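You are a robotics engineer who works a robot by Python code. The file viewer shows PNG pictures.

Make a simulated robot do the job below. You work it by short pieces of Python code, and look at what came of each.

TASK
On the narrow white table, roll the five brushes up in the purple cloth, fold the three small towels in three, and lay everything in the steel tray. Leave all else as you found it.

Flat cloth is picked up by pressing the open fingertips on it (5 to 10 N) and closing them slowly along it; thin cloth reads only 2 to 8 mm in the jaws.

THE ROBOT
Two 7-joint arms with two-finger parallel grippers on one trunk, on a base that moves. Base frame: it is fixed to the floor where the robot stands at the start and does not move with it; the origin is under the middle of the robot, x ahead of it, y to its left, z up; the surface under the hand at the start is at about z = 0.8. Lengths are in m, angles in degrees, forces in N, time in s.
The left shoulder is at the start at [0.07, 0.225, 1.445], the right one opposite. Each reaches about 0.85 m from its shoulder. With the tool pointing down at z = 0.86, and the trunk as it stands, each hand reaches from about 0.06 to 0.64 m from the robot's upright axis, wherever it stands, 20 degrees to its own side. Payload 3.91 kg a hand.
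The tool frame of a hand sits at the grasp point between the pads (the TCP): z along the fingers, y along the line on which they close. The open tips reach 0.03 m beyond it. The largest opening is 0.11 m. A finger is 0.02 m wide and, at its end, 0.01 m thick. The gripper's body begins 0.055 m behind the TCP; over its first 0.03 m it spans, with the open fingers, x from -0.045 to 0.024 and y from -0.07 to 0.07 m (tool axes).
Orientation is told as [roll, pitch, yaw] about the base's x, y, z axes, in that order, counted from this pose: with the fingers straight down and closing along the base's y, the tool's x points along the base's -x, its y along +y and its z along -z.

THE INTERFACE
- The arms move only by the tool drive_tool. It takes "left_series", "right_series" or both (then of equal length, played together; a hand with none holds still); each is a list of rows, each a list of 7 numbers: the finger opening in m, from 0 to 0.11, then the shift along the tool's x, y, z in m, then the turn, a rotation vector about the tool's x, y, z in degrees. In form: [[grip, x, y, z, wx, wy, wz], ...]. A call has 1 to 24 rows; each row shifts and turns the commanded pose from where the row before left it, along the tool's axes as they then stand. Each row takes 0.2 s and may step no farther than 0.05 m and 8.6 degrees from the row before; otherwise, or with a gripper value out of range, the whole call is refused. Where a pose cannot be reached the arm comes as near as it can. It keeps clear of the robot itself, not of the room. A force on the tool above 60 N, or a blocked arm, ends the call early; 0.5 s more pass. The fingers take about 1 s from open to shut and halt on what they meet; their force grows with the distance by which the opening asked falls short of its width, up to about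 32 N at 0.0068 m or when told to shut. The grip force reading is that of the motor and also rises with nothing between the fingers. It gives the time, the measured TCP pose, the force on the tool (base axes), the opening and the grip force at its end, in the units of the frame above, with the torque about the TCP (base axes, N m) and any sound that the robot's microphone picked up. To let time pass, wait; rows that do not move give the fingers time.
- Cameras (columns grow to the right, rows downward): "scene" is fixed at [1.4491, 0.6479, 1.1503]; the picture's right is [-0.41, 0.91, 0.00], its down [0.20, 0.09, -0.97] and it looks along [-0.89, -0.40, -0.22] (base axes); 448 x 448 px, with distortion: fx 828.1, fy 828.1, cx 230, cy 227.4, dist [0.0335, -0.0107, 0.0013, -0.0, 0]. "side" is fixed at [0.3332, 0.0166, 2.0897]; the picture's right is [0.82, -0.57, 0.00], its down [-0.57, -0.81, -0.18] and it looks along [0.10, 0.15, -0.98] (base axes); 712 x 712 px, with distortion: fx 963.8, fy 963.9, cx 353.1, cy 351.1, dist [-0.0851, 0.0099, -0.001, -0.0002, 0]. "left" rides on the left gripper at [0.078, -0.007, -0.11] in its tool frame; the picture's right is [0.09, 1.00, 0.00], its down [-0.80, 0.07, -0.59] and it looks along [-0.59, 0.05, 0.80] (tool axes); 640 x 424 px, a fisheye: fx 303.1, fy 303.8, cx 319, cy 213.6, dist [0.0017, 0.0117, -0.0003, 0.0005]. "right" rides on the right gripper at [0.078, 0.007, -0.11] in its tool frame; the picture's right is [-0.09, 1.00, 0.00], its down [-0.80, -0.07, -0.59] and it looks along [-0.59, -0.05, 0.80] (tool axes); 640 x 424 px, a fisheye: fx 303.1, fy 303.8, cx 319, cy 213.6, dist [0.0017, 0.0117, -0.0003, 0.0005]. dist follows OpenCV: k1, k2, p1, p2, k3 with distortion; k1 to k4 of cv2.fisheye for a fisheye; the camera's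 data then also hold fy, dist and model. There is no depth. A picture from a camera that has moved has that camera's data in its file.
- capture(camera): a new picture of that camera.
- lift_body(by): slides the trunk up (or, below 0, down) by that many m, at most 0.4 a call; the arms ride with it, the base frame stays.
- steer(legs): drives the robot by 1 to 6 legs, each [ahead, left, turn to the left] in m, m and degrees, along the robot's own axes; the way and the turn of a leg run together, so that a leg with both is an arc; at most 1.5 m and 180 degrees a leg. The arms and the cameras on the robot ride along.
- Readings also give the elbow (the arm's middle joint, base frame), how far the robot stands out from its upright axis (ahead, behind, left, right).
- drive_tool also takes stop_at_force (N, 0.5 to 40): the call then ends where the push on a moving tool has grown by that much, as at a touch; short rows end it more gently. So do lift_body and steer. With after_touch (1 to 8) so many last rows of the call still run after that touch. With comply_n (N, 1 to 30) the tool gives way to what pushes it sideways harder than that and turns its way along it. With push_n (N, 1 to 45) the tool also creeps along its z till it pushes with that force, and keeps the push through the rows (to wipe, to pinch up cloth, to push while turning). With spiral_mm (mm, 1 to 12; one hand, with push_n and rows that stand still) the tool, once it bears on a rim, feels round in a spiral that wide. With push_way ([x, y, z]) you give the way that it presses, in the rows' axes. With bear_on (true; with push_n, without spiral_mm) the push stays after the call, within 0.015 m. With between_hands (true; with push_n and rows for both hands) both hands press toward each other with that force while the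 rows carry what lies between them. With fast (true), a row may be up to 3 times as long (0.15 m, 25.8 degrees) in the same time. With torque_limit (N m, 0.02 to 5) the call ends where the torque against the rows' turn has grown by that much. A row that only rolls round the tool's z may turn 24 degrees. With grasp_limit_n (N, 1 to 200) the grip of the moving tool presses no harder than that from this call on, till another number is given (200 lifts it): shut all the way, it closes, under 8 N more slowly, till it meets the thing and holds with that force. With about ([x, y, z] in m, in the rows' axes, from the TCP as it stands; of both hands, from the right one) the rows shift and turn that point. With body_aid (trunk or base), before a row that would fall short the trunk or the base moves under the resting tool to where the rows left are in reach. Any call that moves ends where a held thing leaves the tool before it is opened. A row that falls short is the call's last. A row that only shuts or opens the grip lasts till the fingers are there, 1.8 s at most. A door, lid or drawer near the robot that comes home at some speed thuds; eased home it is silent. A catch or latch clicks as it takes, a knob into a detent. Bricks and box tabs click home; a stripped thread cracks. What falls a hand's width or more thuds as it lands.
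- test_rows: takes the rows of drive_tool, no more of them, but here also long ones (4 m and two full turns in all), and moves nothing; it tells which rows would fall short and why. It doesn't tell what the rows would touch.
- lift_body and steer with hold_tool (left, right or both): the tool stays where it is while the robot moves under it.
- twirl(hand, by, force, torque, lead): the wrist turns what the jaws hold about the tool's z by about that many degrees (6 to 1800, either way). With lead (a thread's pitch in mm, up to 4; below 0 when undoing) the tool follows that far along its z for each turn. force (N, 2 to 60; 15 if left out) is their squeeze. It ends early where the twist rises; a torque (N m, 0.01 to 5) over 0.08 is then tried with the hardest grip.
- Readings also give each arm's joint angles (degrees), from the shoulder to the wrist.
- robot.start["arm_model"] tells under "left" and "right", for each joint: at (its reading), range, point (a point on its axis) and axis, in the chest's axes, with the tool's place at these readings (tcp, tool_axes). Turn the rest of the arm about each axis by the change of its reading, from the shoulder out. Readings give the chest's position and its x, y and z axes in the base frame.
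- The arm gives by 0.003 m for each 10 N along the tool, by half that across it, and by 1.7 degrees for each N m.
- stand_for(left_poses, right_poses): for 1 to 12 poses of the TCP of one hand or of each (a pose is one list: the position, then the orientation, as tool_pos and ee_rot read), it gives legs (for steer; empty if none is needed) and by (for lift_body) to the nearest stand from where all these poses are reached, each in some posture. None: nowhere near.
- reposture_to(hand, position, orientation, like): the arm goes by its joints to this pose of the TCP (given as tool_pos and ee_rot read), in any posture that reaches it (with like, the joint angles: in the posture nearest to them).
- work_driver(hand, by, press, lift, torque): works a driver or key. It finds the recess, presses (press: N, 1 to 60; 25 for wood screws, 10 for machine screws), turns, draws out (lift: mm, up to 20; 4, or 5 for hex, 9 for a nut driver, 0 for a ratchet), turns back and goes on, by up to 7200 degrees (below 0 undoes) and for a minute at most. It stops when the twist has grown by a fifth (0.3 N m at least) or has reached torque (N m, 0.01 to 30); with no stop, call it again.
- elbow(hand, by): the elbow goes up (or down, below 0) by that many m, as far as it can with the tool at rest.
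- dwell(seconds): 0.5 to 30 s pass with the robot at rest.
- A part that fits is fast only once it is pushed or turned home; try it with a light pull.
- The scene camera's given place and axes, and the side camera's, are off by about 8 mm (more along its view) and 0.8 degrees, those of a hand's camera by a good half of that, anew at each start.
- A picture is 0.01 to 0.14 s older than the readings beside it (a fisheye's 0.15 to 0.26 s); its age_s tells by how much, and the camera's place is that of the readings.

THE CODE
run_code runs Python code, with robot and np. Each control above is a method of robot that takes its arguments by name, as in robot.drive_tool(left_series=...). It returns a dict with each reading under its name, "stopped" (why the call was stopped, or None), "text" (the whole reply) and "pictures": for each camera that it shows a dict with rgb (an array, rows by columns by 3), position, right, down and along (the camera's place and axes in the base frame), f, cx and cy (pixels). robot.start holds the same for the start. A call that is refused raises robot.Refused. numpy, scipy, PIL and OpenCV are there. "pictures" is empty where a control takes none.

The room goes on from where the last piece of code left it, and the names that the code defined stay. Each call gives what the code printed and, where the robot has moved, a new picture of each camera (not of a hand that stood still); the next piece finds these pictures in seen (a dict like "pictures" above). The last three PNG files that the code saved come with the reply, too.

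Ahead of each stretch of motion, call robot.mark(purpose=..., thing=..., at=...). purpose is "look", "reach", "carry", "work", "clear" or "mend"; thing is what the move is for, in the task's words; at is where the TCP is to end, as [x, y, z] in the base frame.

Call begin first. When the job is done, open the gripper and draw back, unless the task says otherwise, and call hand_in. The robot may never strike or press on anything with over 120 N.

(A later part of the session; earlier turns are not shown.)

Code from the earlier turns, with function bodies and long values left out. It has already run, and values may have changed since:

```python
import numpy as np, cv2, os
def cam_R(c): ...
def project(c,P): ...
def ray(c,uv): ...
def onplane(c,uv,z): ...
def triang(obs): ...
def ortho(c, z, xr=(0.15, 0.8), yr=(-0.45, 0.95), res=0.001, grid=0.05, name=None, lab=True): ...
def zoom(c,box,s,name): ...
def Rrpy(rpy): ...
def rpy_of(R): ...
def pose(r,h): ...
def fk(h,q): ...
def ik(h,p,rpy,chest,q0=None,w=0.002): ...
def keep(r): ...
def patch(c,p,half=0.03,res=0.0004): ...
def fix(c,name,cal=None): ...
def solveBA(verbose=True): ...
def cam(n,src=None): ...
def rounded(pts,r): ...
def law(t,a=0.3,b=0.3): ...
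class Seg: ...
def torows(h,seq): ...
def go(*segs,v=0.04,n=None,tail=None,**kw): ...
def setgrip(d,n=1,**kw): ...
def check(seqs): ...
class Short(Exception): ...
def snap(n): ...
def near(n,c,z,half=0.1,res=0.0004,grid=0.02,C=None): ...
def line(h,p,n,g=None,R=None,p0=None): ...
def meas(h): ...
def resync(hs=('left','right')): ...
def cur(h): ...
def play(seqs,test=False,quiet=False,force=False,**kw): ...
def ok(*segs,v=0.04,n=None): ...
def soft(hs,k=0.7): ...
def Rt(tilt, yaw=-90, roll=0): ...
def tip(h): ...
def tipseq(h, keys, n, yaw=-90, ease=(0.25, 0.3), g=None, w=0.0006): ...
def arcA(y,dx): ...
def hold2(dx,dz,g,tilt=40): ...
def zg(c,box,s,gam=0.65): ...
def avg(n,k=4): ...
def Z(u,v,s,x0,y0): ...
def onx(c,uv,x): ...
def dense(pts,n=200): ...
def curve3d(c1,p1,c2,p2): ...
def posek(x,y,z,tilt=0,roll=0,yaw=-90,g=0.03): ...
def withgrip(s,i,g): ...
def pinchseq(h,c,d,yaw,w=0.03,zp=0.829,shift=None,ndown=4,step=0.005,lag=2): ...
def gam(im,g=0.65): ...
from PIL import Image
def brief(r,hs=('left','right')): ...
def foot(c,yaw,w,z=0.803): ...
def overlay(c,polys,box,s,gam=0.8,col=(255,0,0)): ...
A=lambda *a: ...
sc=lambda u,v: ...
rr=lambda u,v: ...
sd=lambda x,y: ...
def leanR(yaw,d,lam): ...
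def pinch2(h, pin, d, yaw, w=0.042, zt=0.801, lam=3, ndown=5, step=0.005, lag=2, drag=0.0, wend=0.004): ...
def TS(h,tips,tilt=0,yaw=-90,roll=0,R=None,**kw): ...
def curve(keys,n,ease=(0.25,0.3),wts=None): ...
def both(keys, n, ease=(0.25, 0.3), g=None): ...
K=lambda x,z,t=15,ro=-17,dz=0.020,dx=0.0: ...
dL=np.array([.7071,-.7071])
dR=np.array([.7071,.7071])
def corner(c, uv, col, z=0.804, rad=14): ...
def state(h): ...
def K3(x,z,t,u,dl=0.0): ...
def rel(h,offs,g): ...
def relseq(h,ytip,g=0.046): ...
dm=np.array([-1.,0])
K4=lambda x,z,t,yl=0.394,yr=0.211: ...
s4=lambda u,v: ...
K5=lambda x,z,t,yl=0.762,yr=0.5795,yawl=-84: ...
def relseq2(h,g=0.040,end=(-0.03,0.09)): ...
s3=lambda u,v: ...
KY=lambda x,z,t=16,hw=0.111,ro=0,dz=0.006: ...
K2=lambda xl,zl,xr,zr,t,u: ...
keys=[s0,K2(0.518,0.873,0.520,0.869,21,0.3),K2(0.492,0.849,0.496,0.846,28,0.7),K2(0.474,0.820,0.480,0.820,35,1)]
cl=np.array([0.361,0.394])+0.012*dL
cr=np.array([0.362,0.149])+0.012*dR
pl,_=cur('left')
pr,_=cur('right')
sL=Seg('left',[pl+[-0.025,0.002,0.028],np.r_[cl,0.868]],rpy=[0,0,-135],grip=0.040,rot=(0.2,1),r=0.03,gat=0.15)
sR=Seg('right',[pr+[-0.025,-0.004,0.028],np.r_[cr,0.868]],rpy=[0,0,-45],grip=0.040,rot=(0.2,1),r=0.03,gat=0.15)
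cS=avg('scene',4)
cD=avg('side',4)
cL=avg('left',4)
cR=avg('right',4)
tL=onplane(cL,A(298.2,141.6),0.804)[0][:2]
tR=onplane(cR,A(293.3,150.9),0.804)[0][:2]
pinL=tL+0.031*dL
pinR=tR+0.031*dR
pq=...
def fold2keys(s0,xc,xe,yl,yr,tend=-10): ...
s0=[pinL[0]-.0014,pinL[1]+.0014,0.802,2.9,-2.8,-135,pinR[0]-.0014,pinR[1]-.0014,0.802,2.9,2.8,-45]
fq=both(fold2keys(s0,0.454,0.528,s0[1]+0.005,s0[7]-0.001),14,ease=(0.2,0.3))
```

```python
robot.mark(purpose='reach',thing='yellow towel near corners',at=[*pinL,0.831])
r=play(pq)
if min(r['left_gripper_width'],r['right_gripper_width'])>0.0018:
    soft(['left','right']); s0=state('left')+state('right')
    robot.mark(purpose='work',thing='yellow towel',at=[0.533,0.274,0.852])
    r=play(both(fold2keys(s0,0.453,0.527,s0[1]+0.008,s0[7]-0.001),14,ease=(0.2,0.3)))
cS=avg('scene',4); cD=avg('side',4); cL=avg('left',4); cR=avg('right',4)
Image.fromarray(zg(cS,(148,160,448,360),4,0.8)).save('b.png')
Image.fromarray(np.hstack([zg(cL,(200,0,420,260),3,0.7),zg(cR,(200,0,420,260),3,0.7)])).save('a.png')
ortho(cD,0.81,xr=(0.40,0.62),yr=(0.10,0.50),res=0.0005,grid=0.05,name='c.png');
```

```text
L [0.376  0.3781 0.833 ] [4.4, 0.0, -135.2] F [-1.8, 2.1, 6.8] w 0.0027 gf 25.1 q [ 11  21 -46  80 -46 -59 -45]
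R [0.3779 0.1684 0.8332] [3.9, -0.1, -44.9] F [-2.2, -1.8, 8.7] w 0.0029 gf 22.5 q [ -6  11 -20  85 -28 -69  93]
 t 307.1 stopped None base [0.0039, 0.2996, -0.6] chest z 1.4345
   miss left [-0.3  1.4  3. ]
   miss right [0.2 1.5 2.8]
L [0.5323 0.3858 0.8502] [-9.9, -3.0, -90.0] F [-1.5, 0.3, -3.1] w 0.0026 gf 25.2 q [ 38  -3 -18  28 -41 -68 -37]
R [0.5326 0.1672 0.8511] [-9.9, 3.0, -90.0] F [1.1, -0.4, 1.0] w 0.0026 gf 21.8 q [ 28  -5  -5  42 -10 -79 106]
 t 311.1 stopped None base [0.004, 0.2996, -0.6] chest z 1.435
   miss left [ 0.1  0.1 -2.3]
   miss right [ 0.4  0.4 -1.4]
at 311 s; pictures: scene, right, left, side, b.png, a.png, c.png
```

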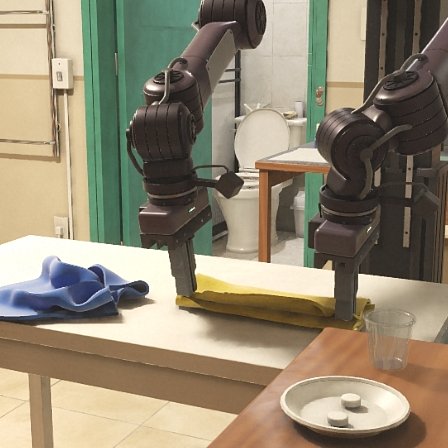

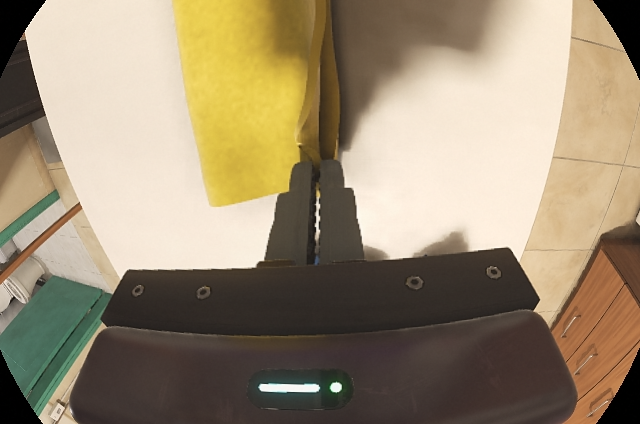

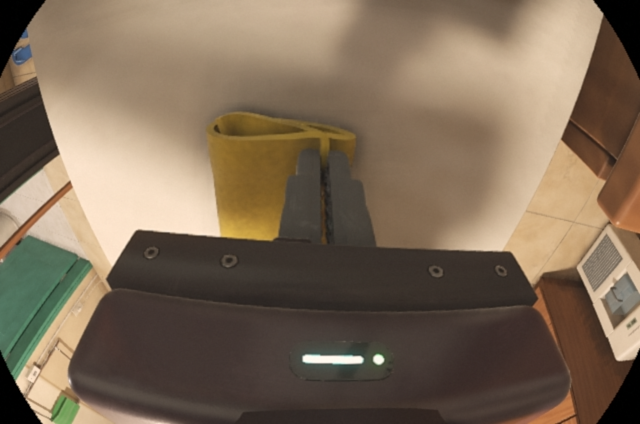

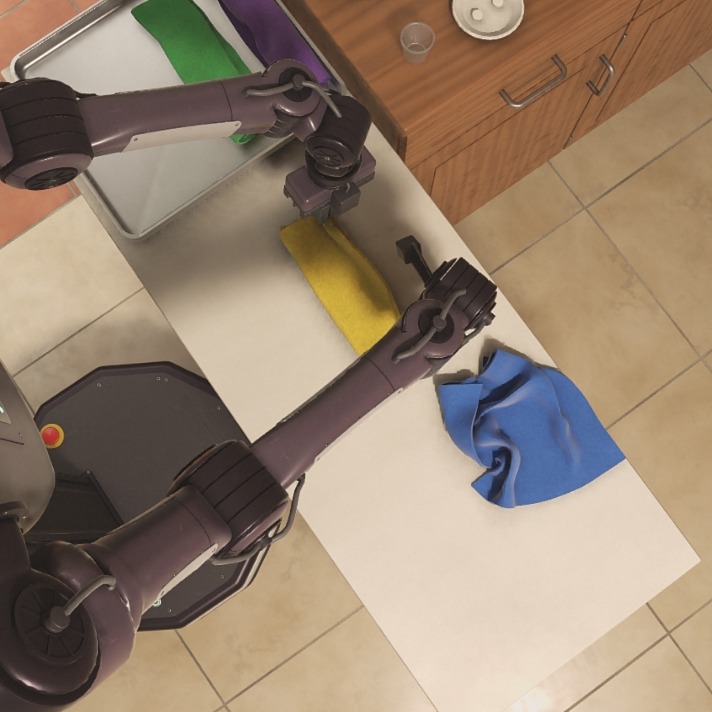

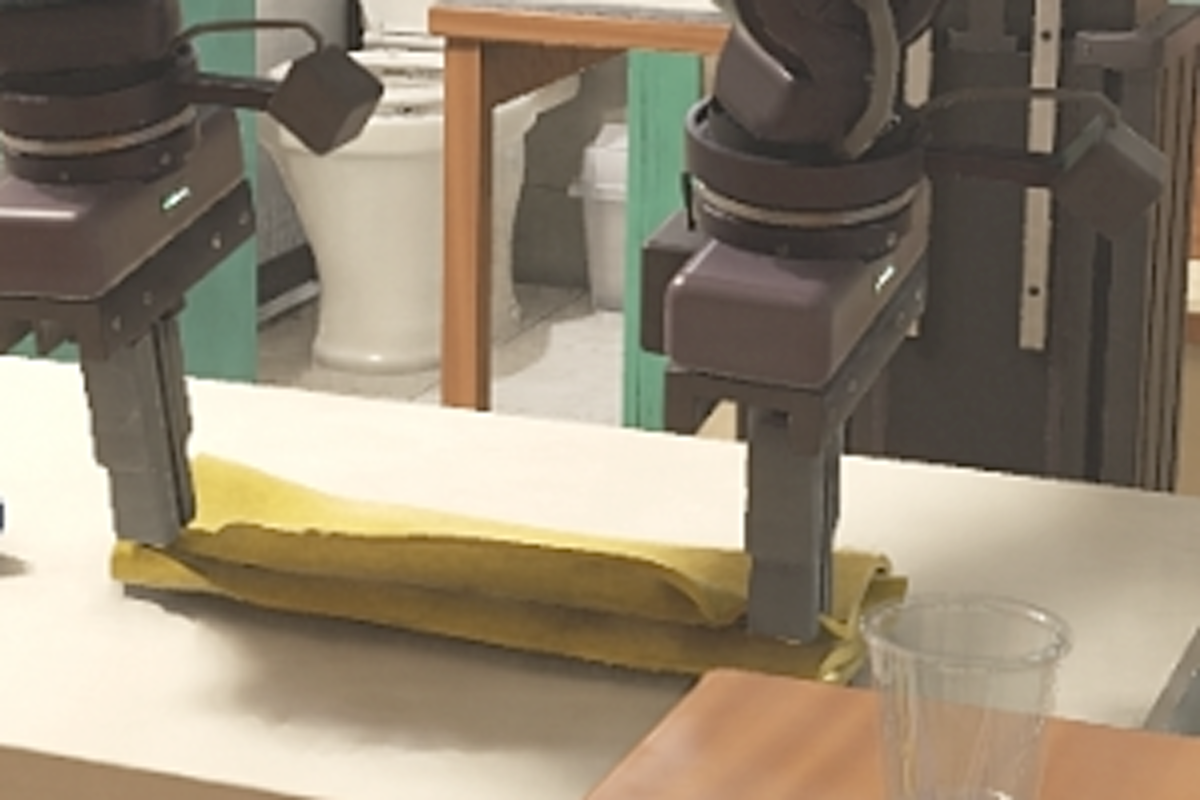

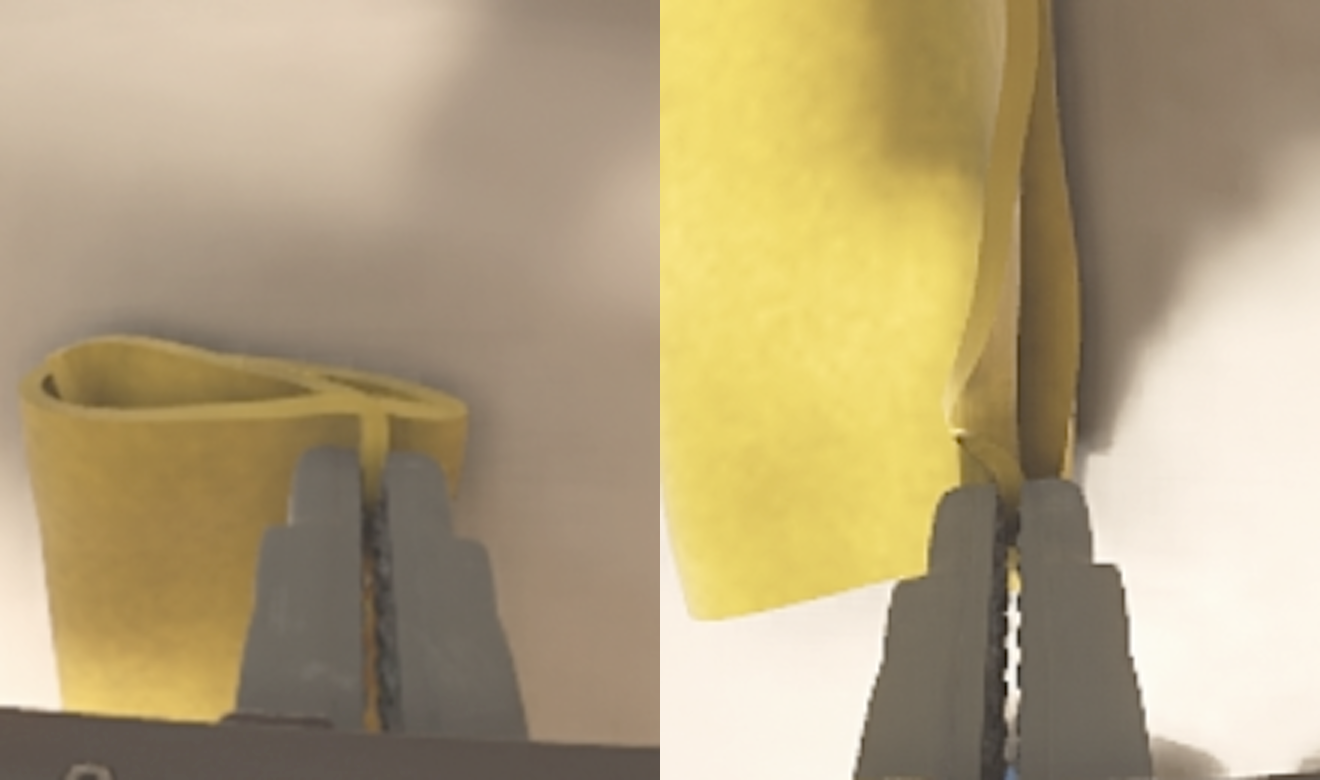

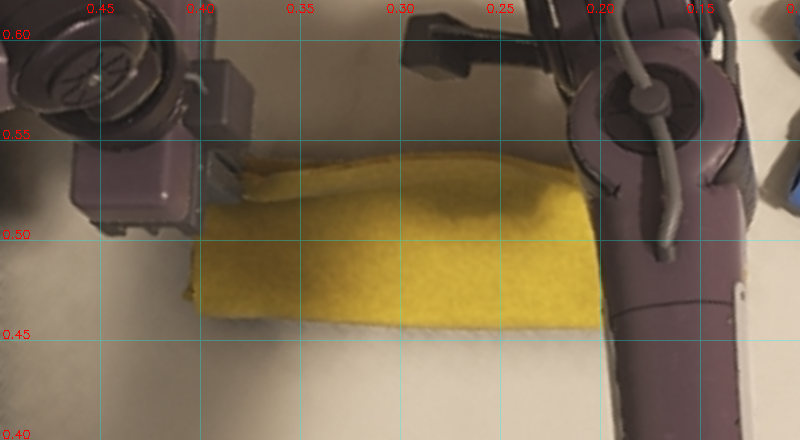

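```python
def relseq(h,ytip,g=0.046,tend=-9,k=1.0):
    s=state(h); dy=ytip-s[1]; out=[]
    for dx,dz,u in [(0.0005,0.0003,0),(0.001,0.0006,0),(0.003,0.002,0),(0.007,0.005,0),(0.011,0.013,0.05),(0.013,0.023,0.35),(0.012,0.029,0.75),(0.008,0.031,1)]:
        out.append(posek(s[0]+dx*k,s[1]+dy*u,s[2]+dz,tilt=s[3]+(tend-s[3])*u,roll=s[4]*(1-u),yaw=s[5],g=g))
    return out
robot.mark(purpose='clear',thing='yellow towel',at=[0.54,0.275,0.883])
r=play({'left':relseq('left',0.366),'right':relseq('right',0.186)})
cS=avg('scene',4); cD=avg('side',4); cL=avg('left',4); cR=avg('right',4)
Image.fromarray(zg(cS,(148,160,448,360),4,0.8)).save('b.png')
Image.fromarray(np.hstack([zg(cL,(200,0,400,260),3,0.8),zg(cR,(200,0,400,260),3,0.8)])).save('a.png')
ortho(cD,0.81,xr=(0.40,0.62),yr=(0.10,0.50),res=0.0005,grid=0.05,name='c.png');
```

```text
L [0.5392 0.3661 0.8816] [-8.9, -0.2, -90.0] F [-0.7, -1.1, -2.1] w 0.0463 gf 0.1 q [ 37  -4 -18  34 -44 -75 -31]
R [0.5393 0.1866 0.8826] [-9.0, -0.2, -90.0] F [0.5, -1.2, 1.3] w 0.0463 gf 0.0 q [ 27  -6 -10  48  -7 -85 108]
 t 313.8 stopped None base [0.004, 0.2996, -0.6] chest z 1.435
   miss left [-0.5  0.1 -2. ]
   miss right [-0.4  0.6 -1. ]
at 314 s; pictures: scene, right, left, side, b.png, a.png, c.png
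```

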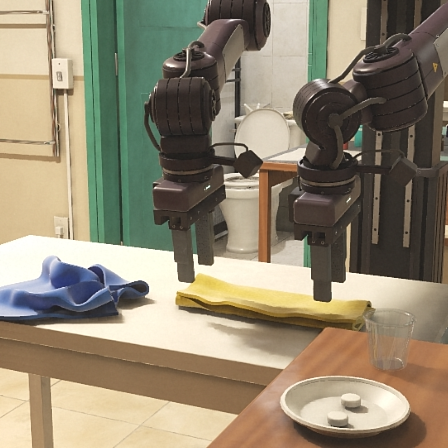

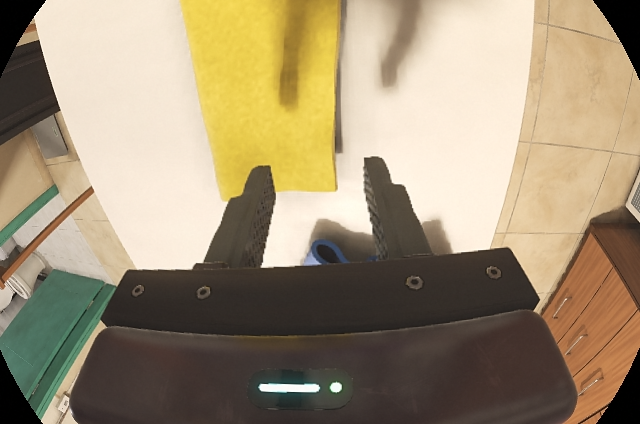

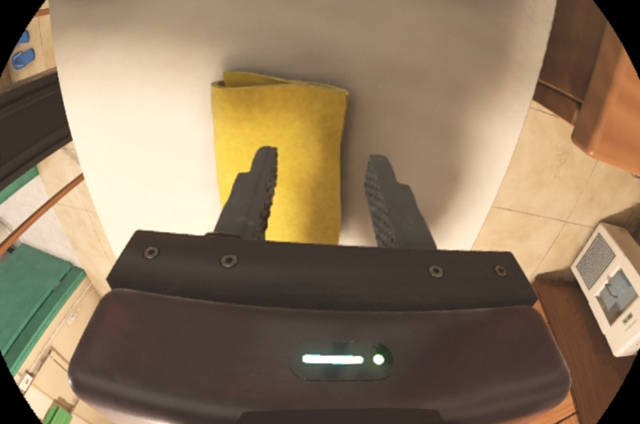

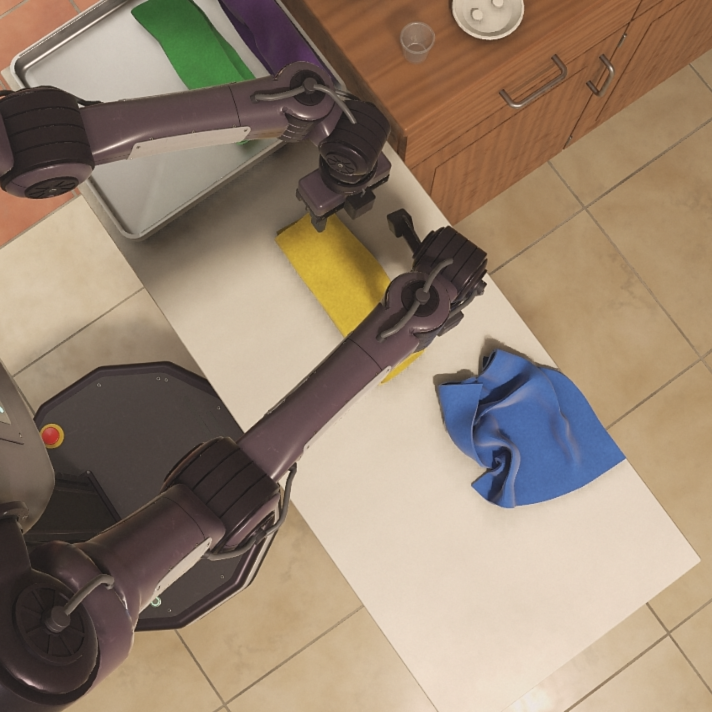

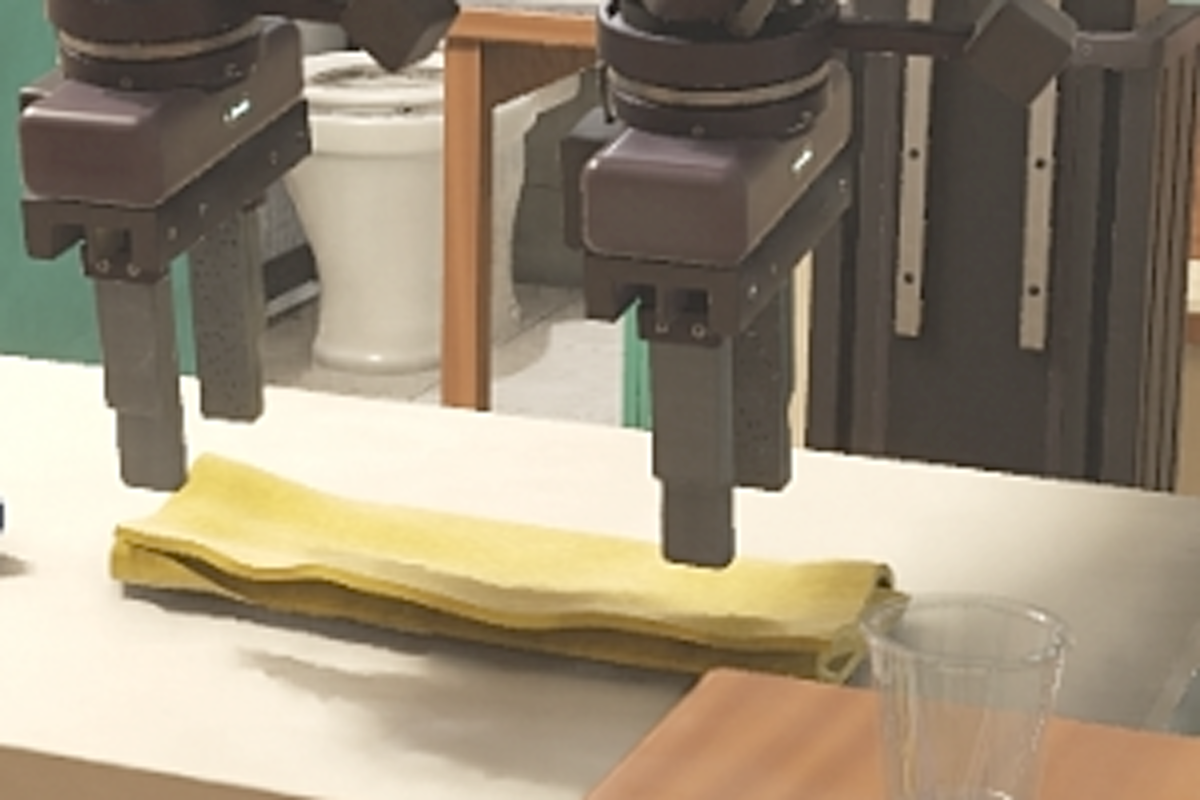

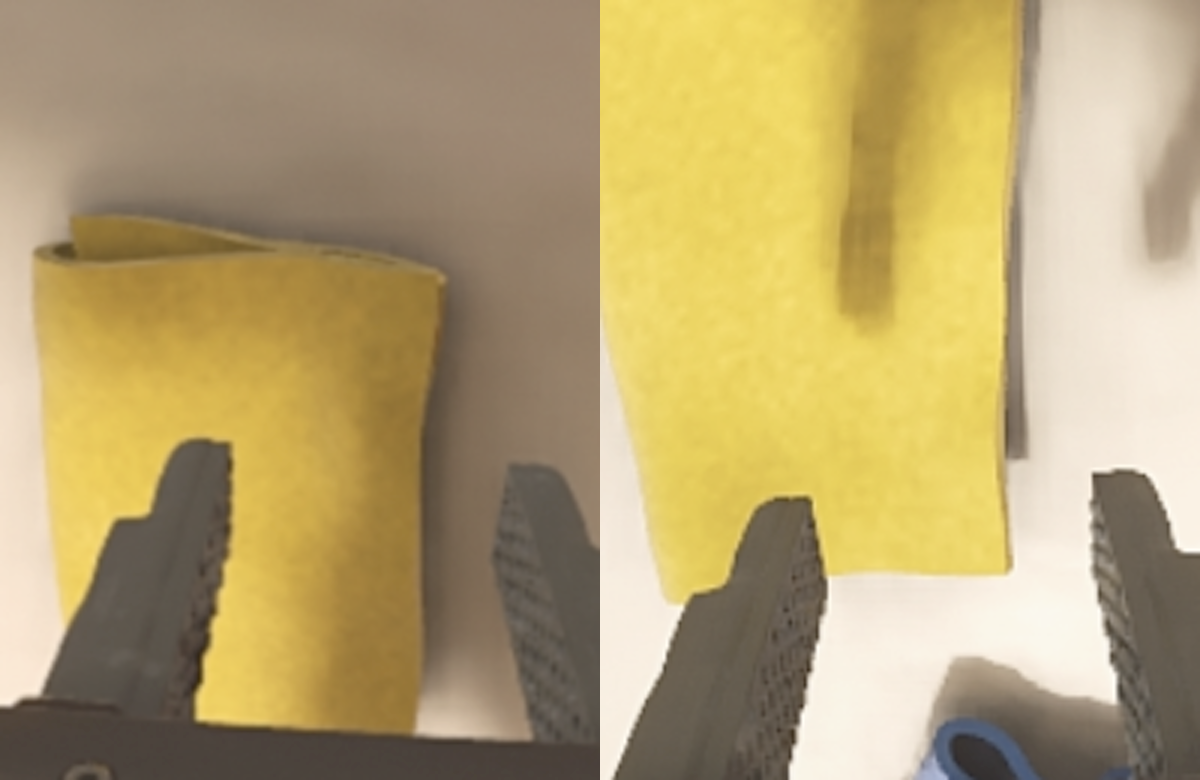

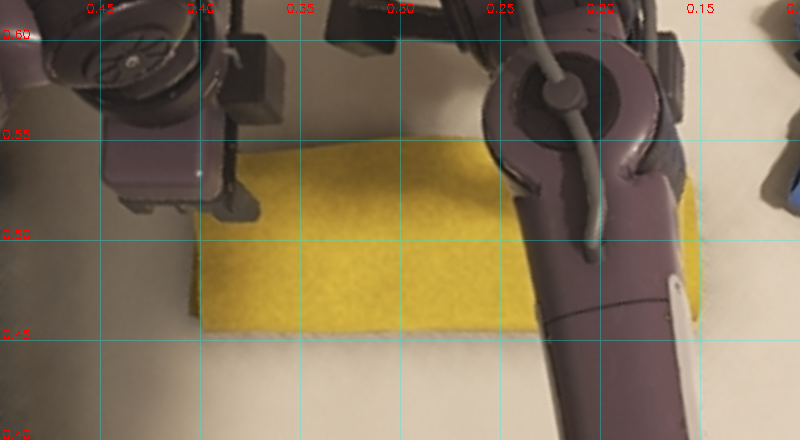

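```python
eL=onplane(cL,np.array([[348,92],[341,140],[340,180]],float),0.815); eR=onplane(cR,np.array([[335,80],[334,140],[337,189]],float),0.815); print(eL.round(3),eR.round(3))
xl=eL[1,0]-0.034; xr=eR[1,0]-0.034
sq={'left':pinch2('left',[xl,0.366],dm,-90,w=0.044,zt=0.8052,lam=9,ndown=4,wend=0.009),'right':pinch2('right',[xr,0.186],dm,-90,w=0.044,zt=0.8052,lam=9,ndown=4,wend=0.009)}
robot.mark(purpose='reach',thing='folded yellow towel',at=[0.515,0.276,0.836])
r=play(sq)
cS=avg('scene',4); cL=avg('left',3); cR=avg('right',3)
Image.fromarray(zg(cS,(148,160,448,360),4,0.8)).save('b.png')
Image.fromarray(np.hstack([zg(cL,(200,0,400,260),3,0.7),zg(cR,(200,0,400,260),3,0.7)])).save('a.png')
```

```text
[[0.541 0.399 0.815]
 [0.541 0.367 0.815]
 [0.544 0.338 0.815]] [[0.542 0.229 0.815]
 [0.538 0.191 0.815]
 [0.538 0.155 0.815]]
L [0.5195 0.3647 0.8373] [-8.7, -0.4, -90.2] F [3.3, -2.6, 9.2] w 0.0099 gf 20.0 q [ 34  -5 -20  31 -31 -70 -42]
R [0.5175 0.1876 0.8387] [-8.5, 0.3, -89.8] F [3.4, 0.7, 12.4] w 0.0087 gf 21.8 q [ 26  -6 -11  43  -6 -77 107]
 t 318.0 stopped None base [0.004, 0.2996, -0.6] chest z 1.4345
   miss left [ 3.5 -1.3  3.2]
   miss right [4.2 1.6 4.6]
at 318 s; pictures: scene, right, left, side, b.png, a.png
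```

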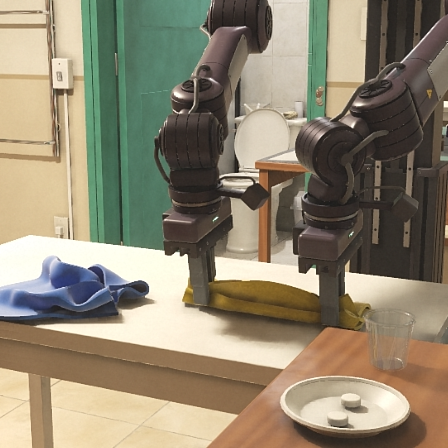

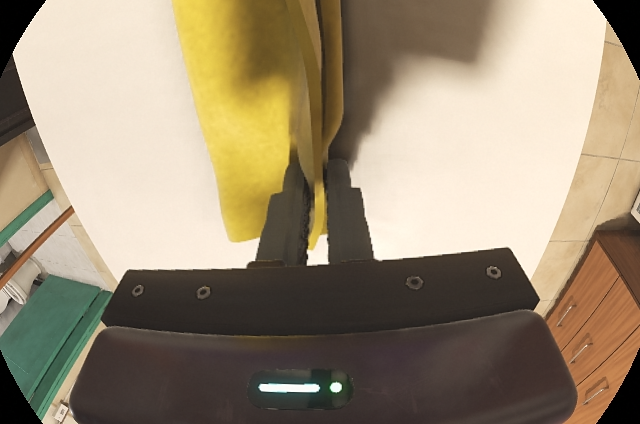

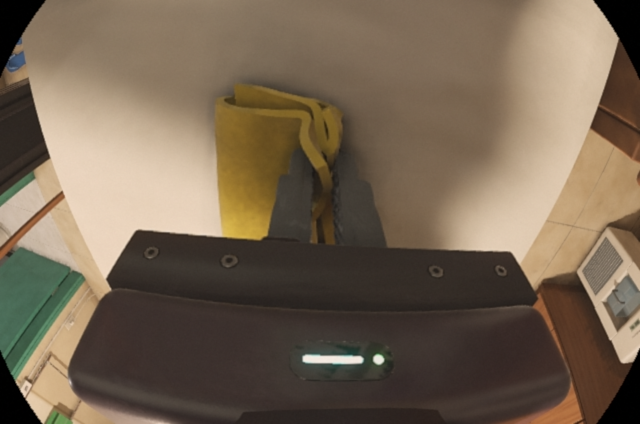

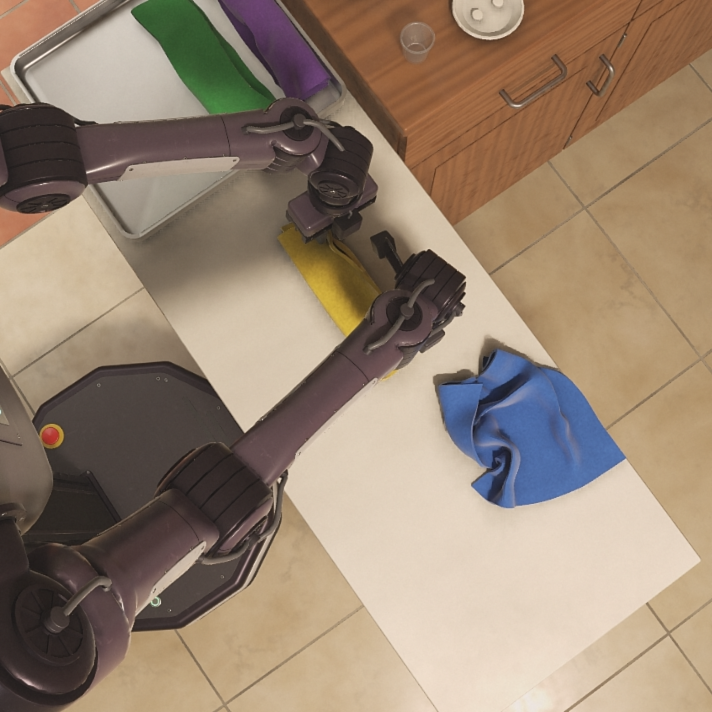

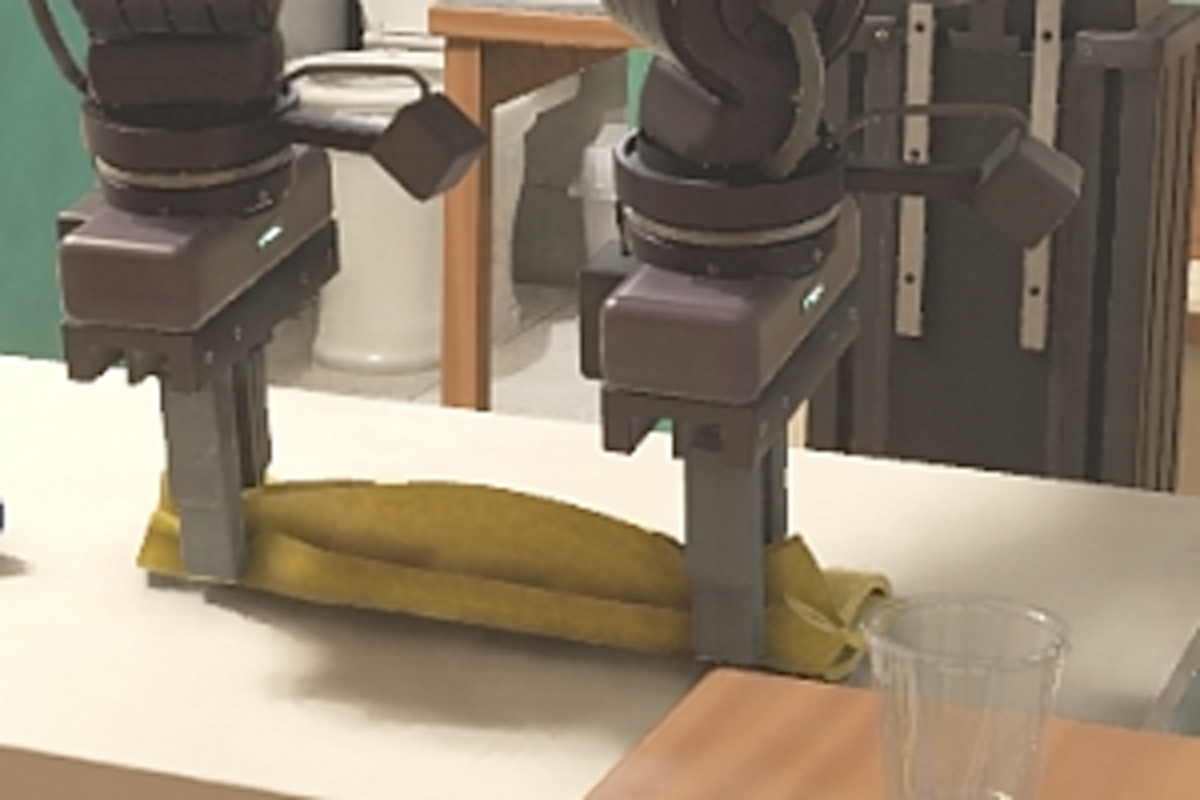

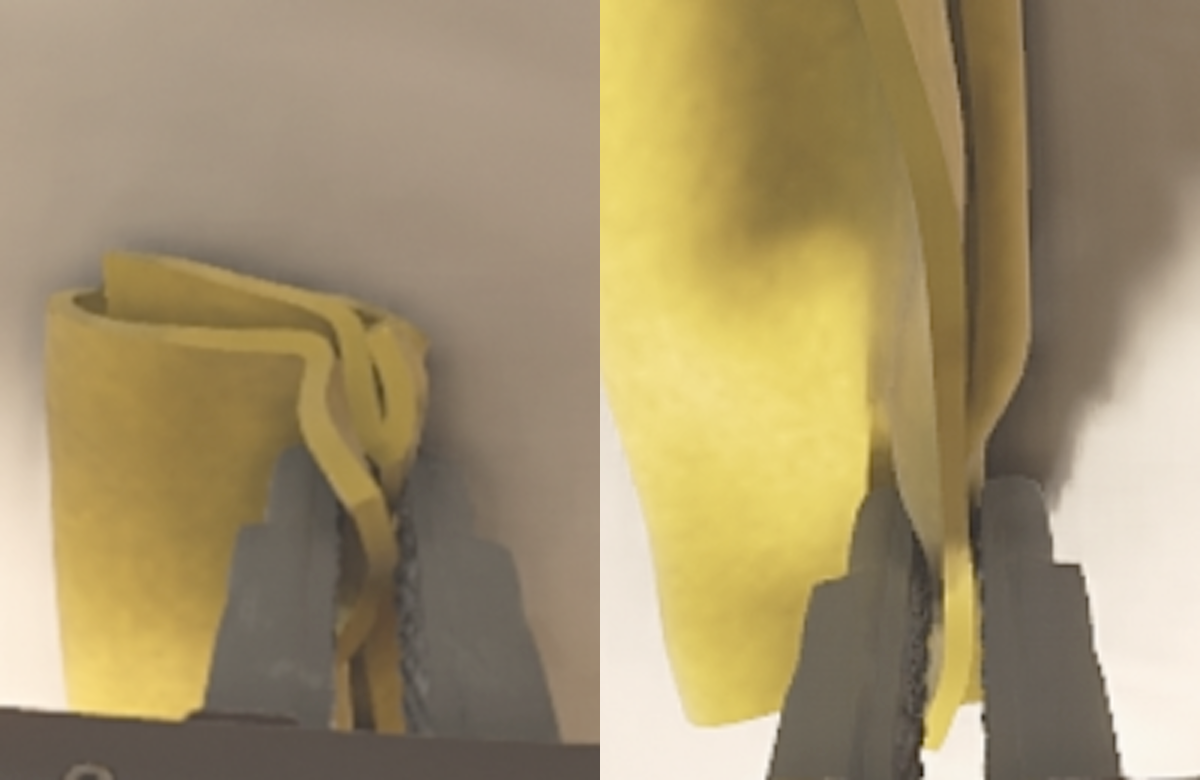

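```python
soft(['left','right'])
robot.mark(purpose='carry',thing='folded yellow towel',at=[0.40,0.668,0.935])
s0=state('left')+state('right'); print(np.round(s0,4).tolist())
K4=lambda x,z,t,yl=0.3665,yr=0.1855:[x,yl,z,t,0,-90,x,yr,z,t,0,-90]
sq=both([s0,K4(0.503,0.84,-3,0.366,0.186),K4(0.465,0.89,4),K4(0.402,0.908,8)],9); print(check(sq))
r=play(sq)
cS=avg('scene',4); cL=avg('left',3); cR=avg('right',3)
Image.fromarray(zg(cS,(148,160,448,360),4,0.8)).save('b.png')
for uv in [(190,440),(420,490),(600,510)]: pass
Image.fromarray(np.hstack([zg(cL,(200,0,400,260),3,0.7),zg(cR,(200,0,400,260),3,0.7)])).save('a.png')
```

```text
[0.5138, 0.365, 0.8067, -8.8744, -0.1551, -90.0848, 0.5117, 0.1872, 0.8077, -8.7903, 0.1133, -89.9153]
every row is in reach
L [0.3955 0.3657 0.9338] [7.6, -0.2, -89.7] F [-1.1, -2.3, -3.3] w 0.007 gf 22.9 q [ -2  10 -27  99 -40 -84 -21]
R [0.3958 0.1855 0.9343] [7.4, 0.1, -90.0] F [0.2, 2.9, 0.2] w 0.0065 gf 27.9 q [-11   8 -22 104  -4 -84 117]
 t 320.8 stopped None base [0.004, 0.2996, -0.6] chest z 1.4345
   miss left [-2.3 -0.8 -3.9]
   miss right [-2.   0.  -3.4]
at 321 s; pictures: scene, right, left, side, b.png, a.png
```

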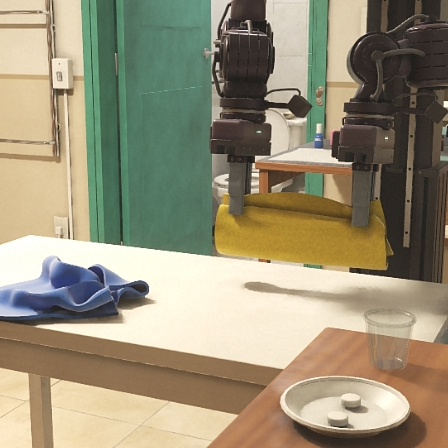

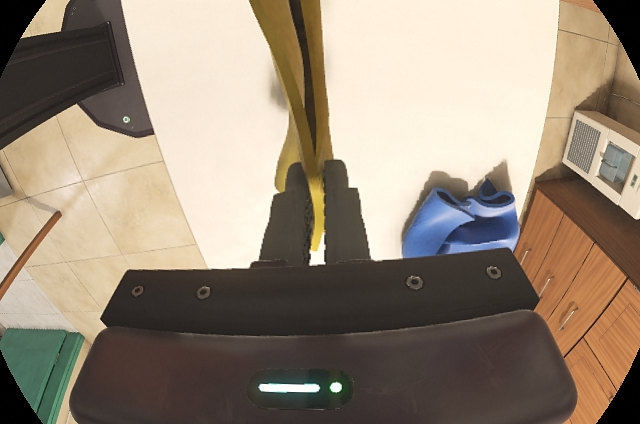

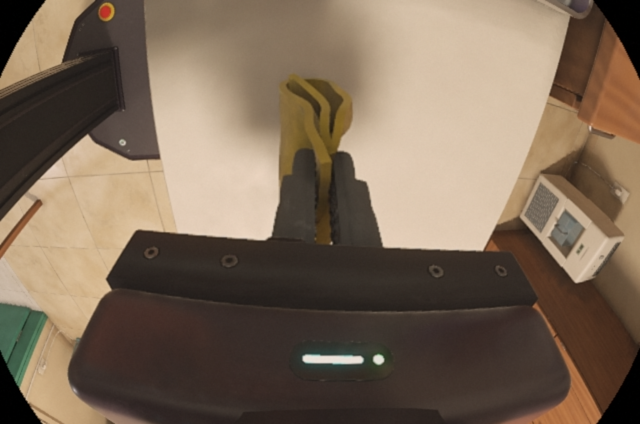

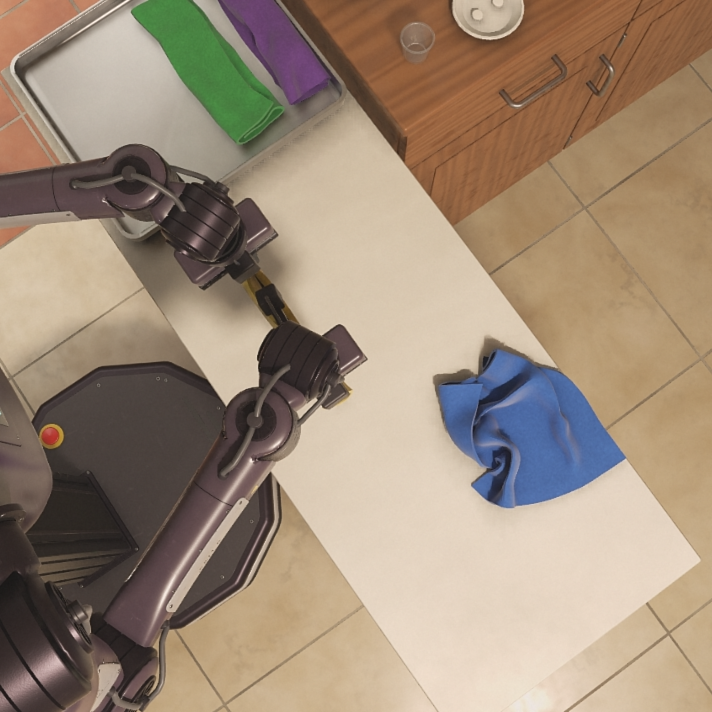

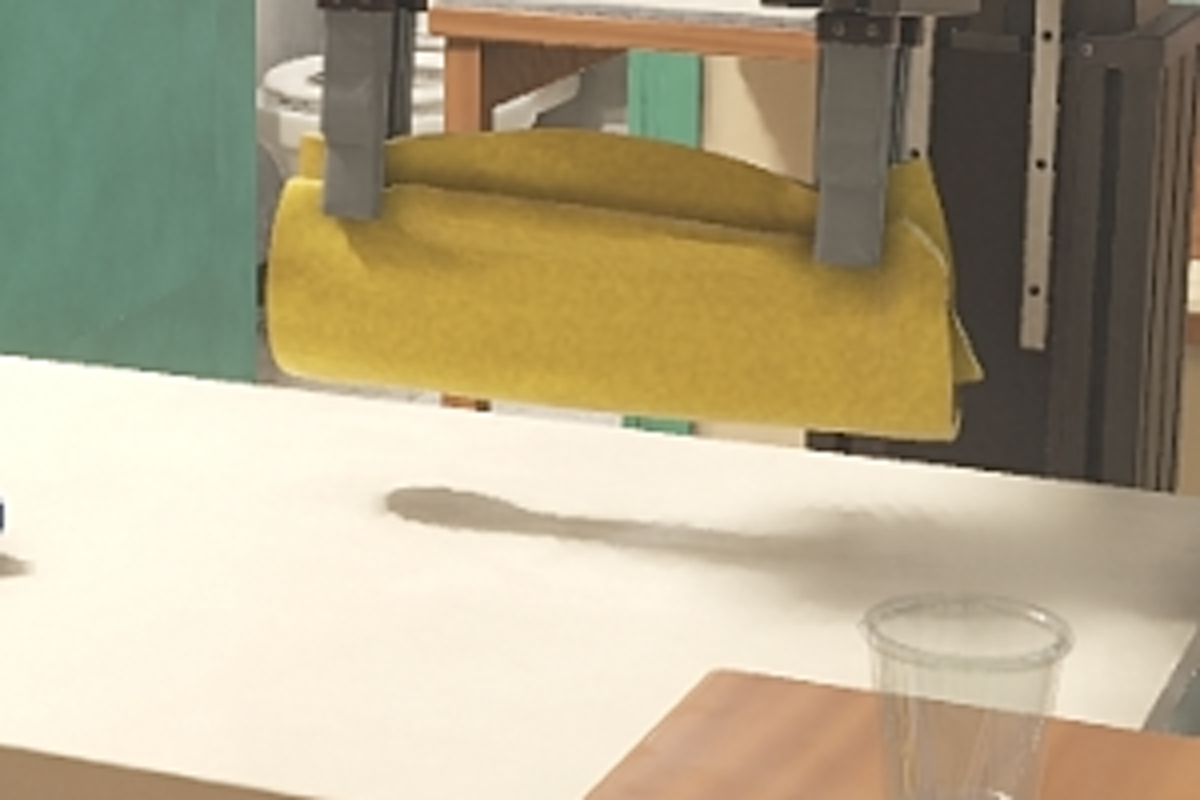

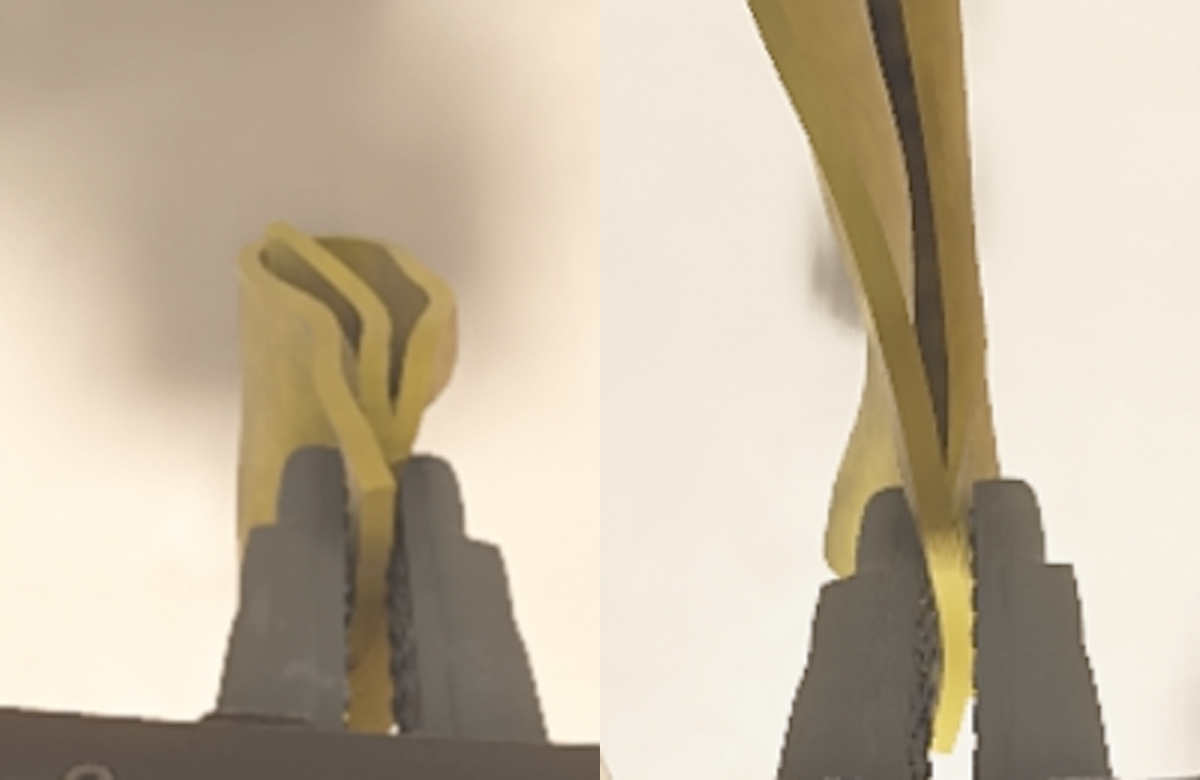

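```python
print([onx(cS,s4(*uv),0.39)[0].round(3).tolist() for uv in [(290,375),(600,415),(950,440)]])
robot.mark(purpose='carry',thing='folded yellow towel',at=[0.40,0.668,0.935])
r=keep(robot.steer(legs=[[0.0,0.388,0.3]])); resync(); brief(r)
cL=avg('left',3); cR=avg('right',3); cD=avg('side',3)
Image.fromarray(np.vstack([zg(cL,(0,0,640,260),2,0.7),zg(cR,(0,0,640,260),2,0.7)])).save('a.png')
```

```text
[[0.39, 0.15, 0.84], [0.39, 0.271, 0.84], [0.39, 0.395, 0.847]]
L [0.3959 0.7503 0.9344] [7.6, -0.1, -89.0] F [-2.8, -2.6, -2.7] w 0.007 gf 23.7 q [ -2  10 -26  99 -41 -84 -21]
R [0.3985 0.5702 0.9341] [7.4, 0.2, -89.3] F [0.7, 1.7, -0.9] w 0.0065 gf 28.1 q [-11   8 -22 104  -4 -84 117]
 t 323.9 stopped None base [0.0118, 0.6824, 0.1] chest z 1.4345
at 324 s; pictures: scene, right, left, side, a.png
```

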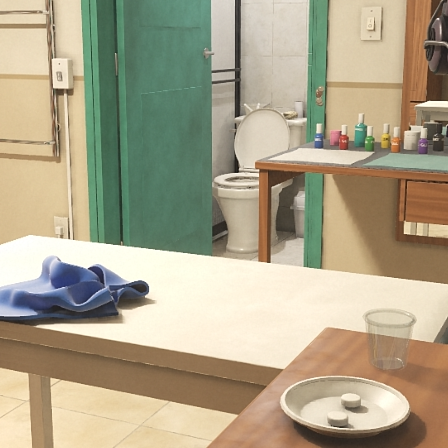

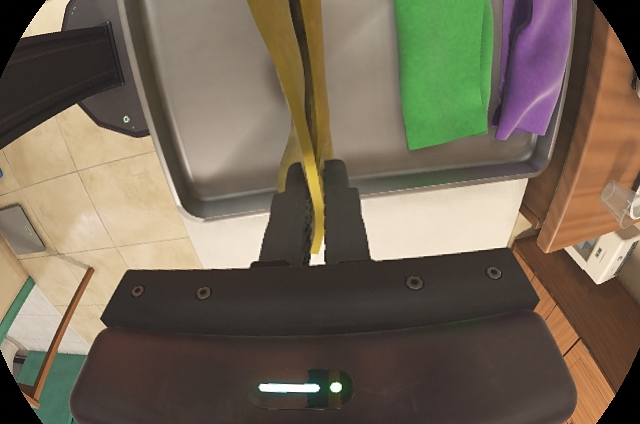

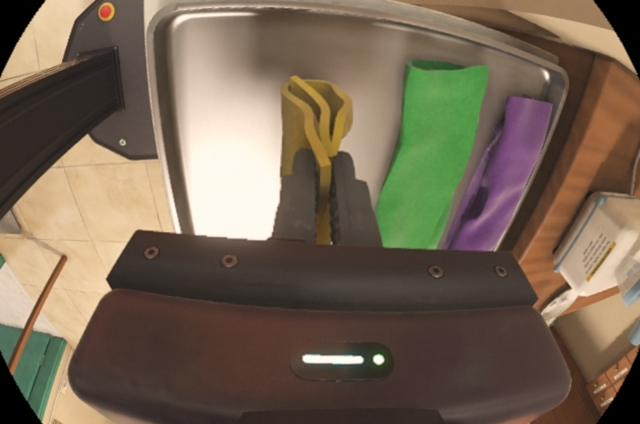

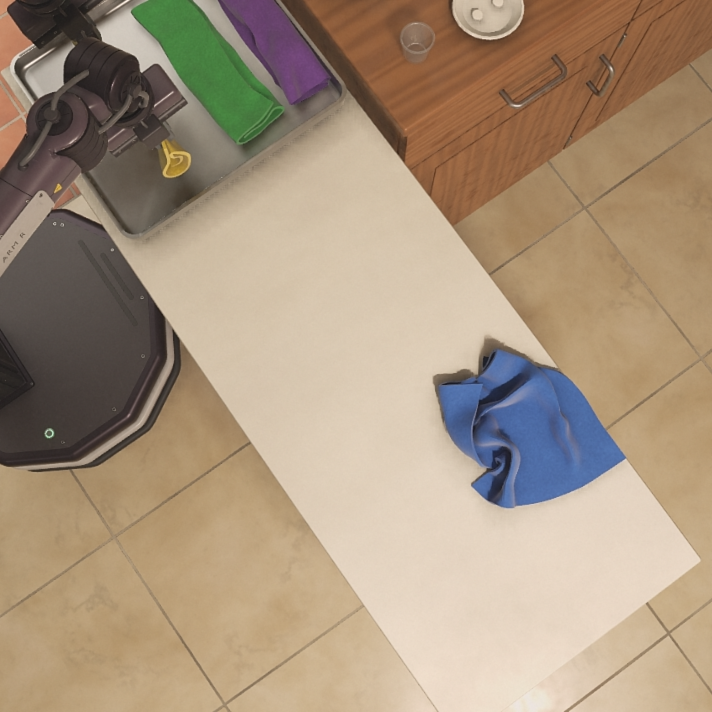

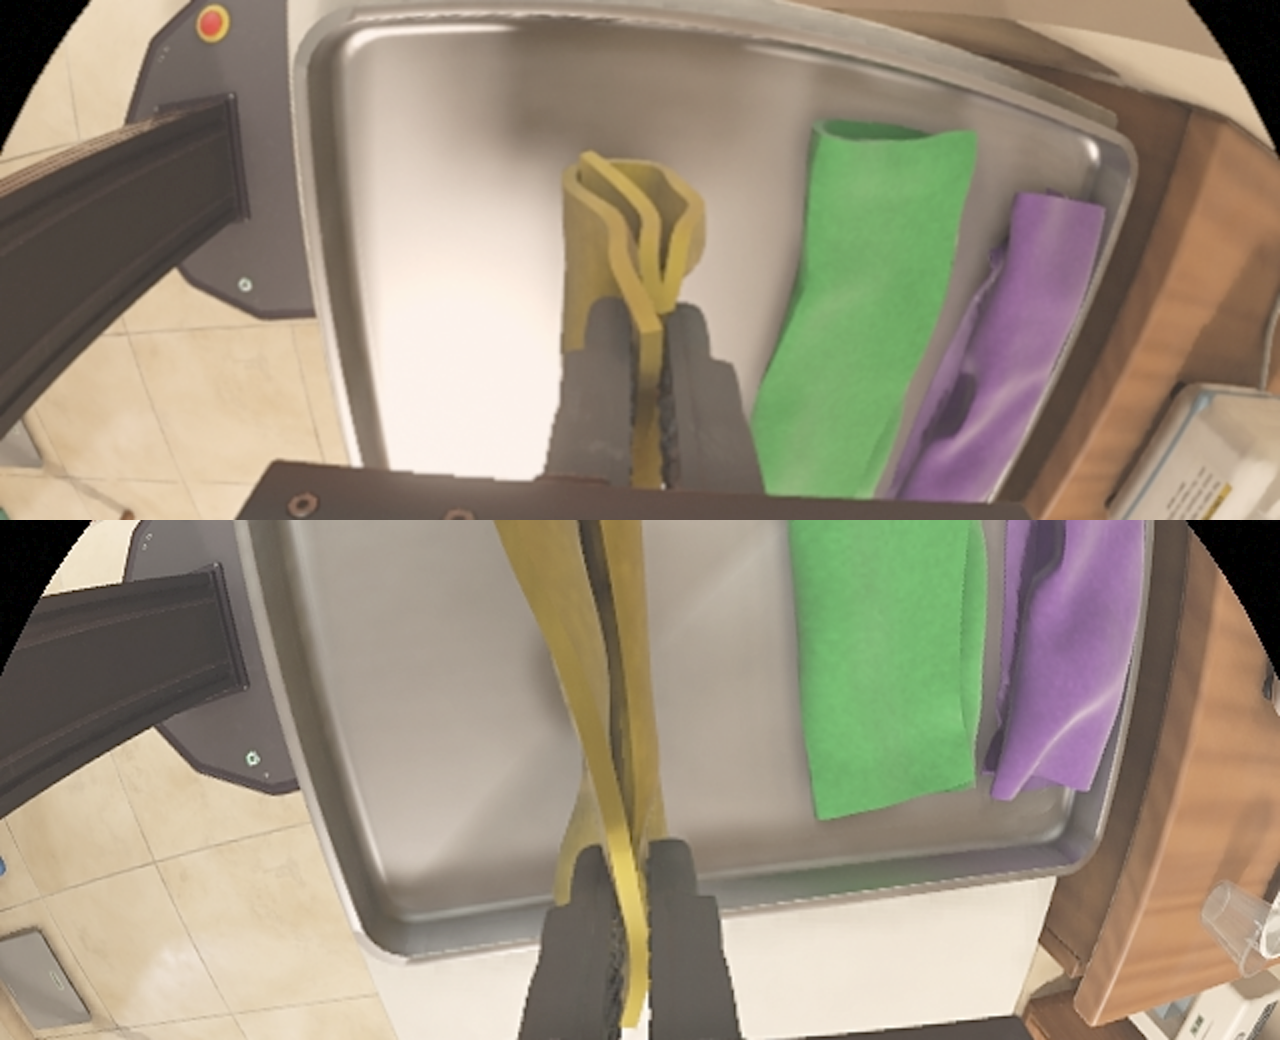

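```python
s0=state('left')+state('right'); print(np.round(s0,4).tolist())
K5=lambda x,z,t,yl=0.757,yr=0.577:[x,yl,z,t,0,-90,x,yr,z,t,0,-90]
keys=[s0,K5(0.400,0.874,6,0.755,0.575),K5(0.419,0.853,3),K5(0.441,0.833,-1),K5(0.456,0.816,-5)]
sq=both(keys,9); print(check(sq))
robot.mark(purpose='carry',thing='folded yellow towel',at=[0.459,0.667,0.846])
r=play(sq)
cL=avg('left',3); cR=avg('right',3); cD=avg('side',3)
Image.fromarray(np.hstack([zg(cL,(190,0,430,260),3,0.7),zg(cR,(190,0,430,260),3,0.7)])).save('a.png')
```

```text
[0.3999, 0.7503, 0.9047, 7.6006, 0.0334, -88.9911, 0.4024, 0.5704, 0.9044, 7.397, 0.2909, -89.2941]
every row is in reach
L [0.4591 0.7581 0.848 ] [-5.1, -0.3, -90.2] F [-0.3, -1.4, 1.8] w 0.0072 gf 24.2 q [ 16   1 -22  60 -41 -76 -30]
R [0.4581 0.5794 0.8478] [-4.8, 0.0, -90.0] F [1.1, 0.0, 6.1] w 0.0066 gf 28.5 q [  8  -2 -16  68  -6 -81 112]
 t 326.1 stopped None base [0.0118, 0.6828, 0.1] chest z 1.4347
   miss left [0.5 1.1 2.1]
   miss right [-0.5  2.4  1.9]
at 326 s; pictures: scene, right, left, side, a.png
```

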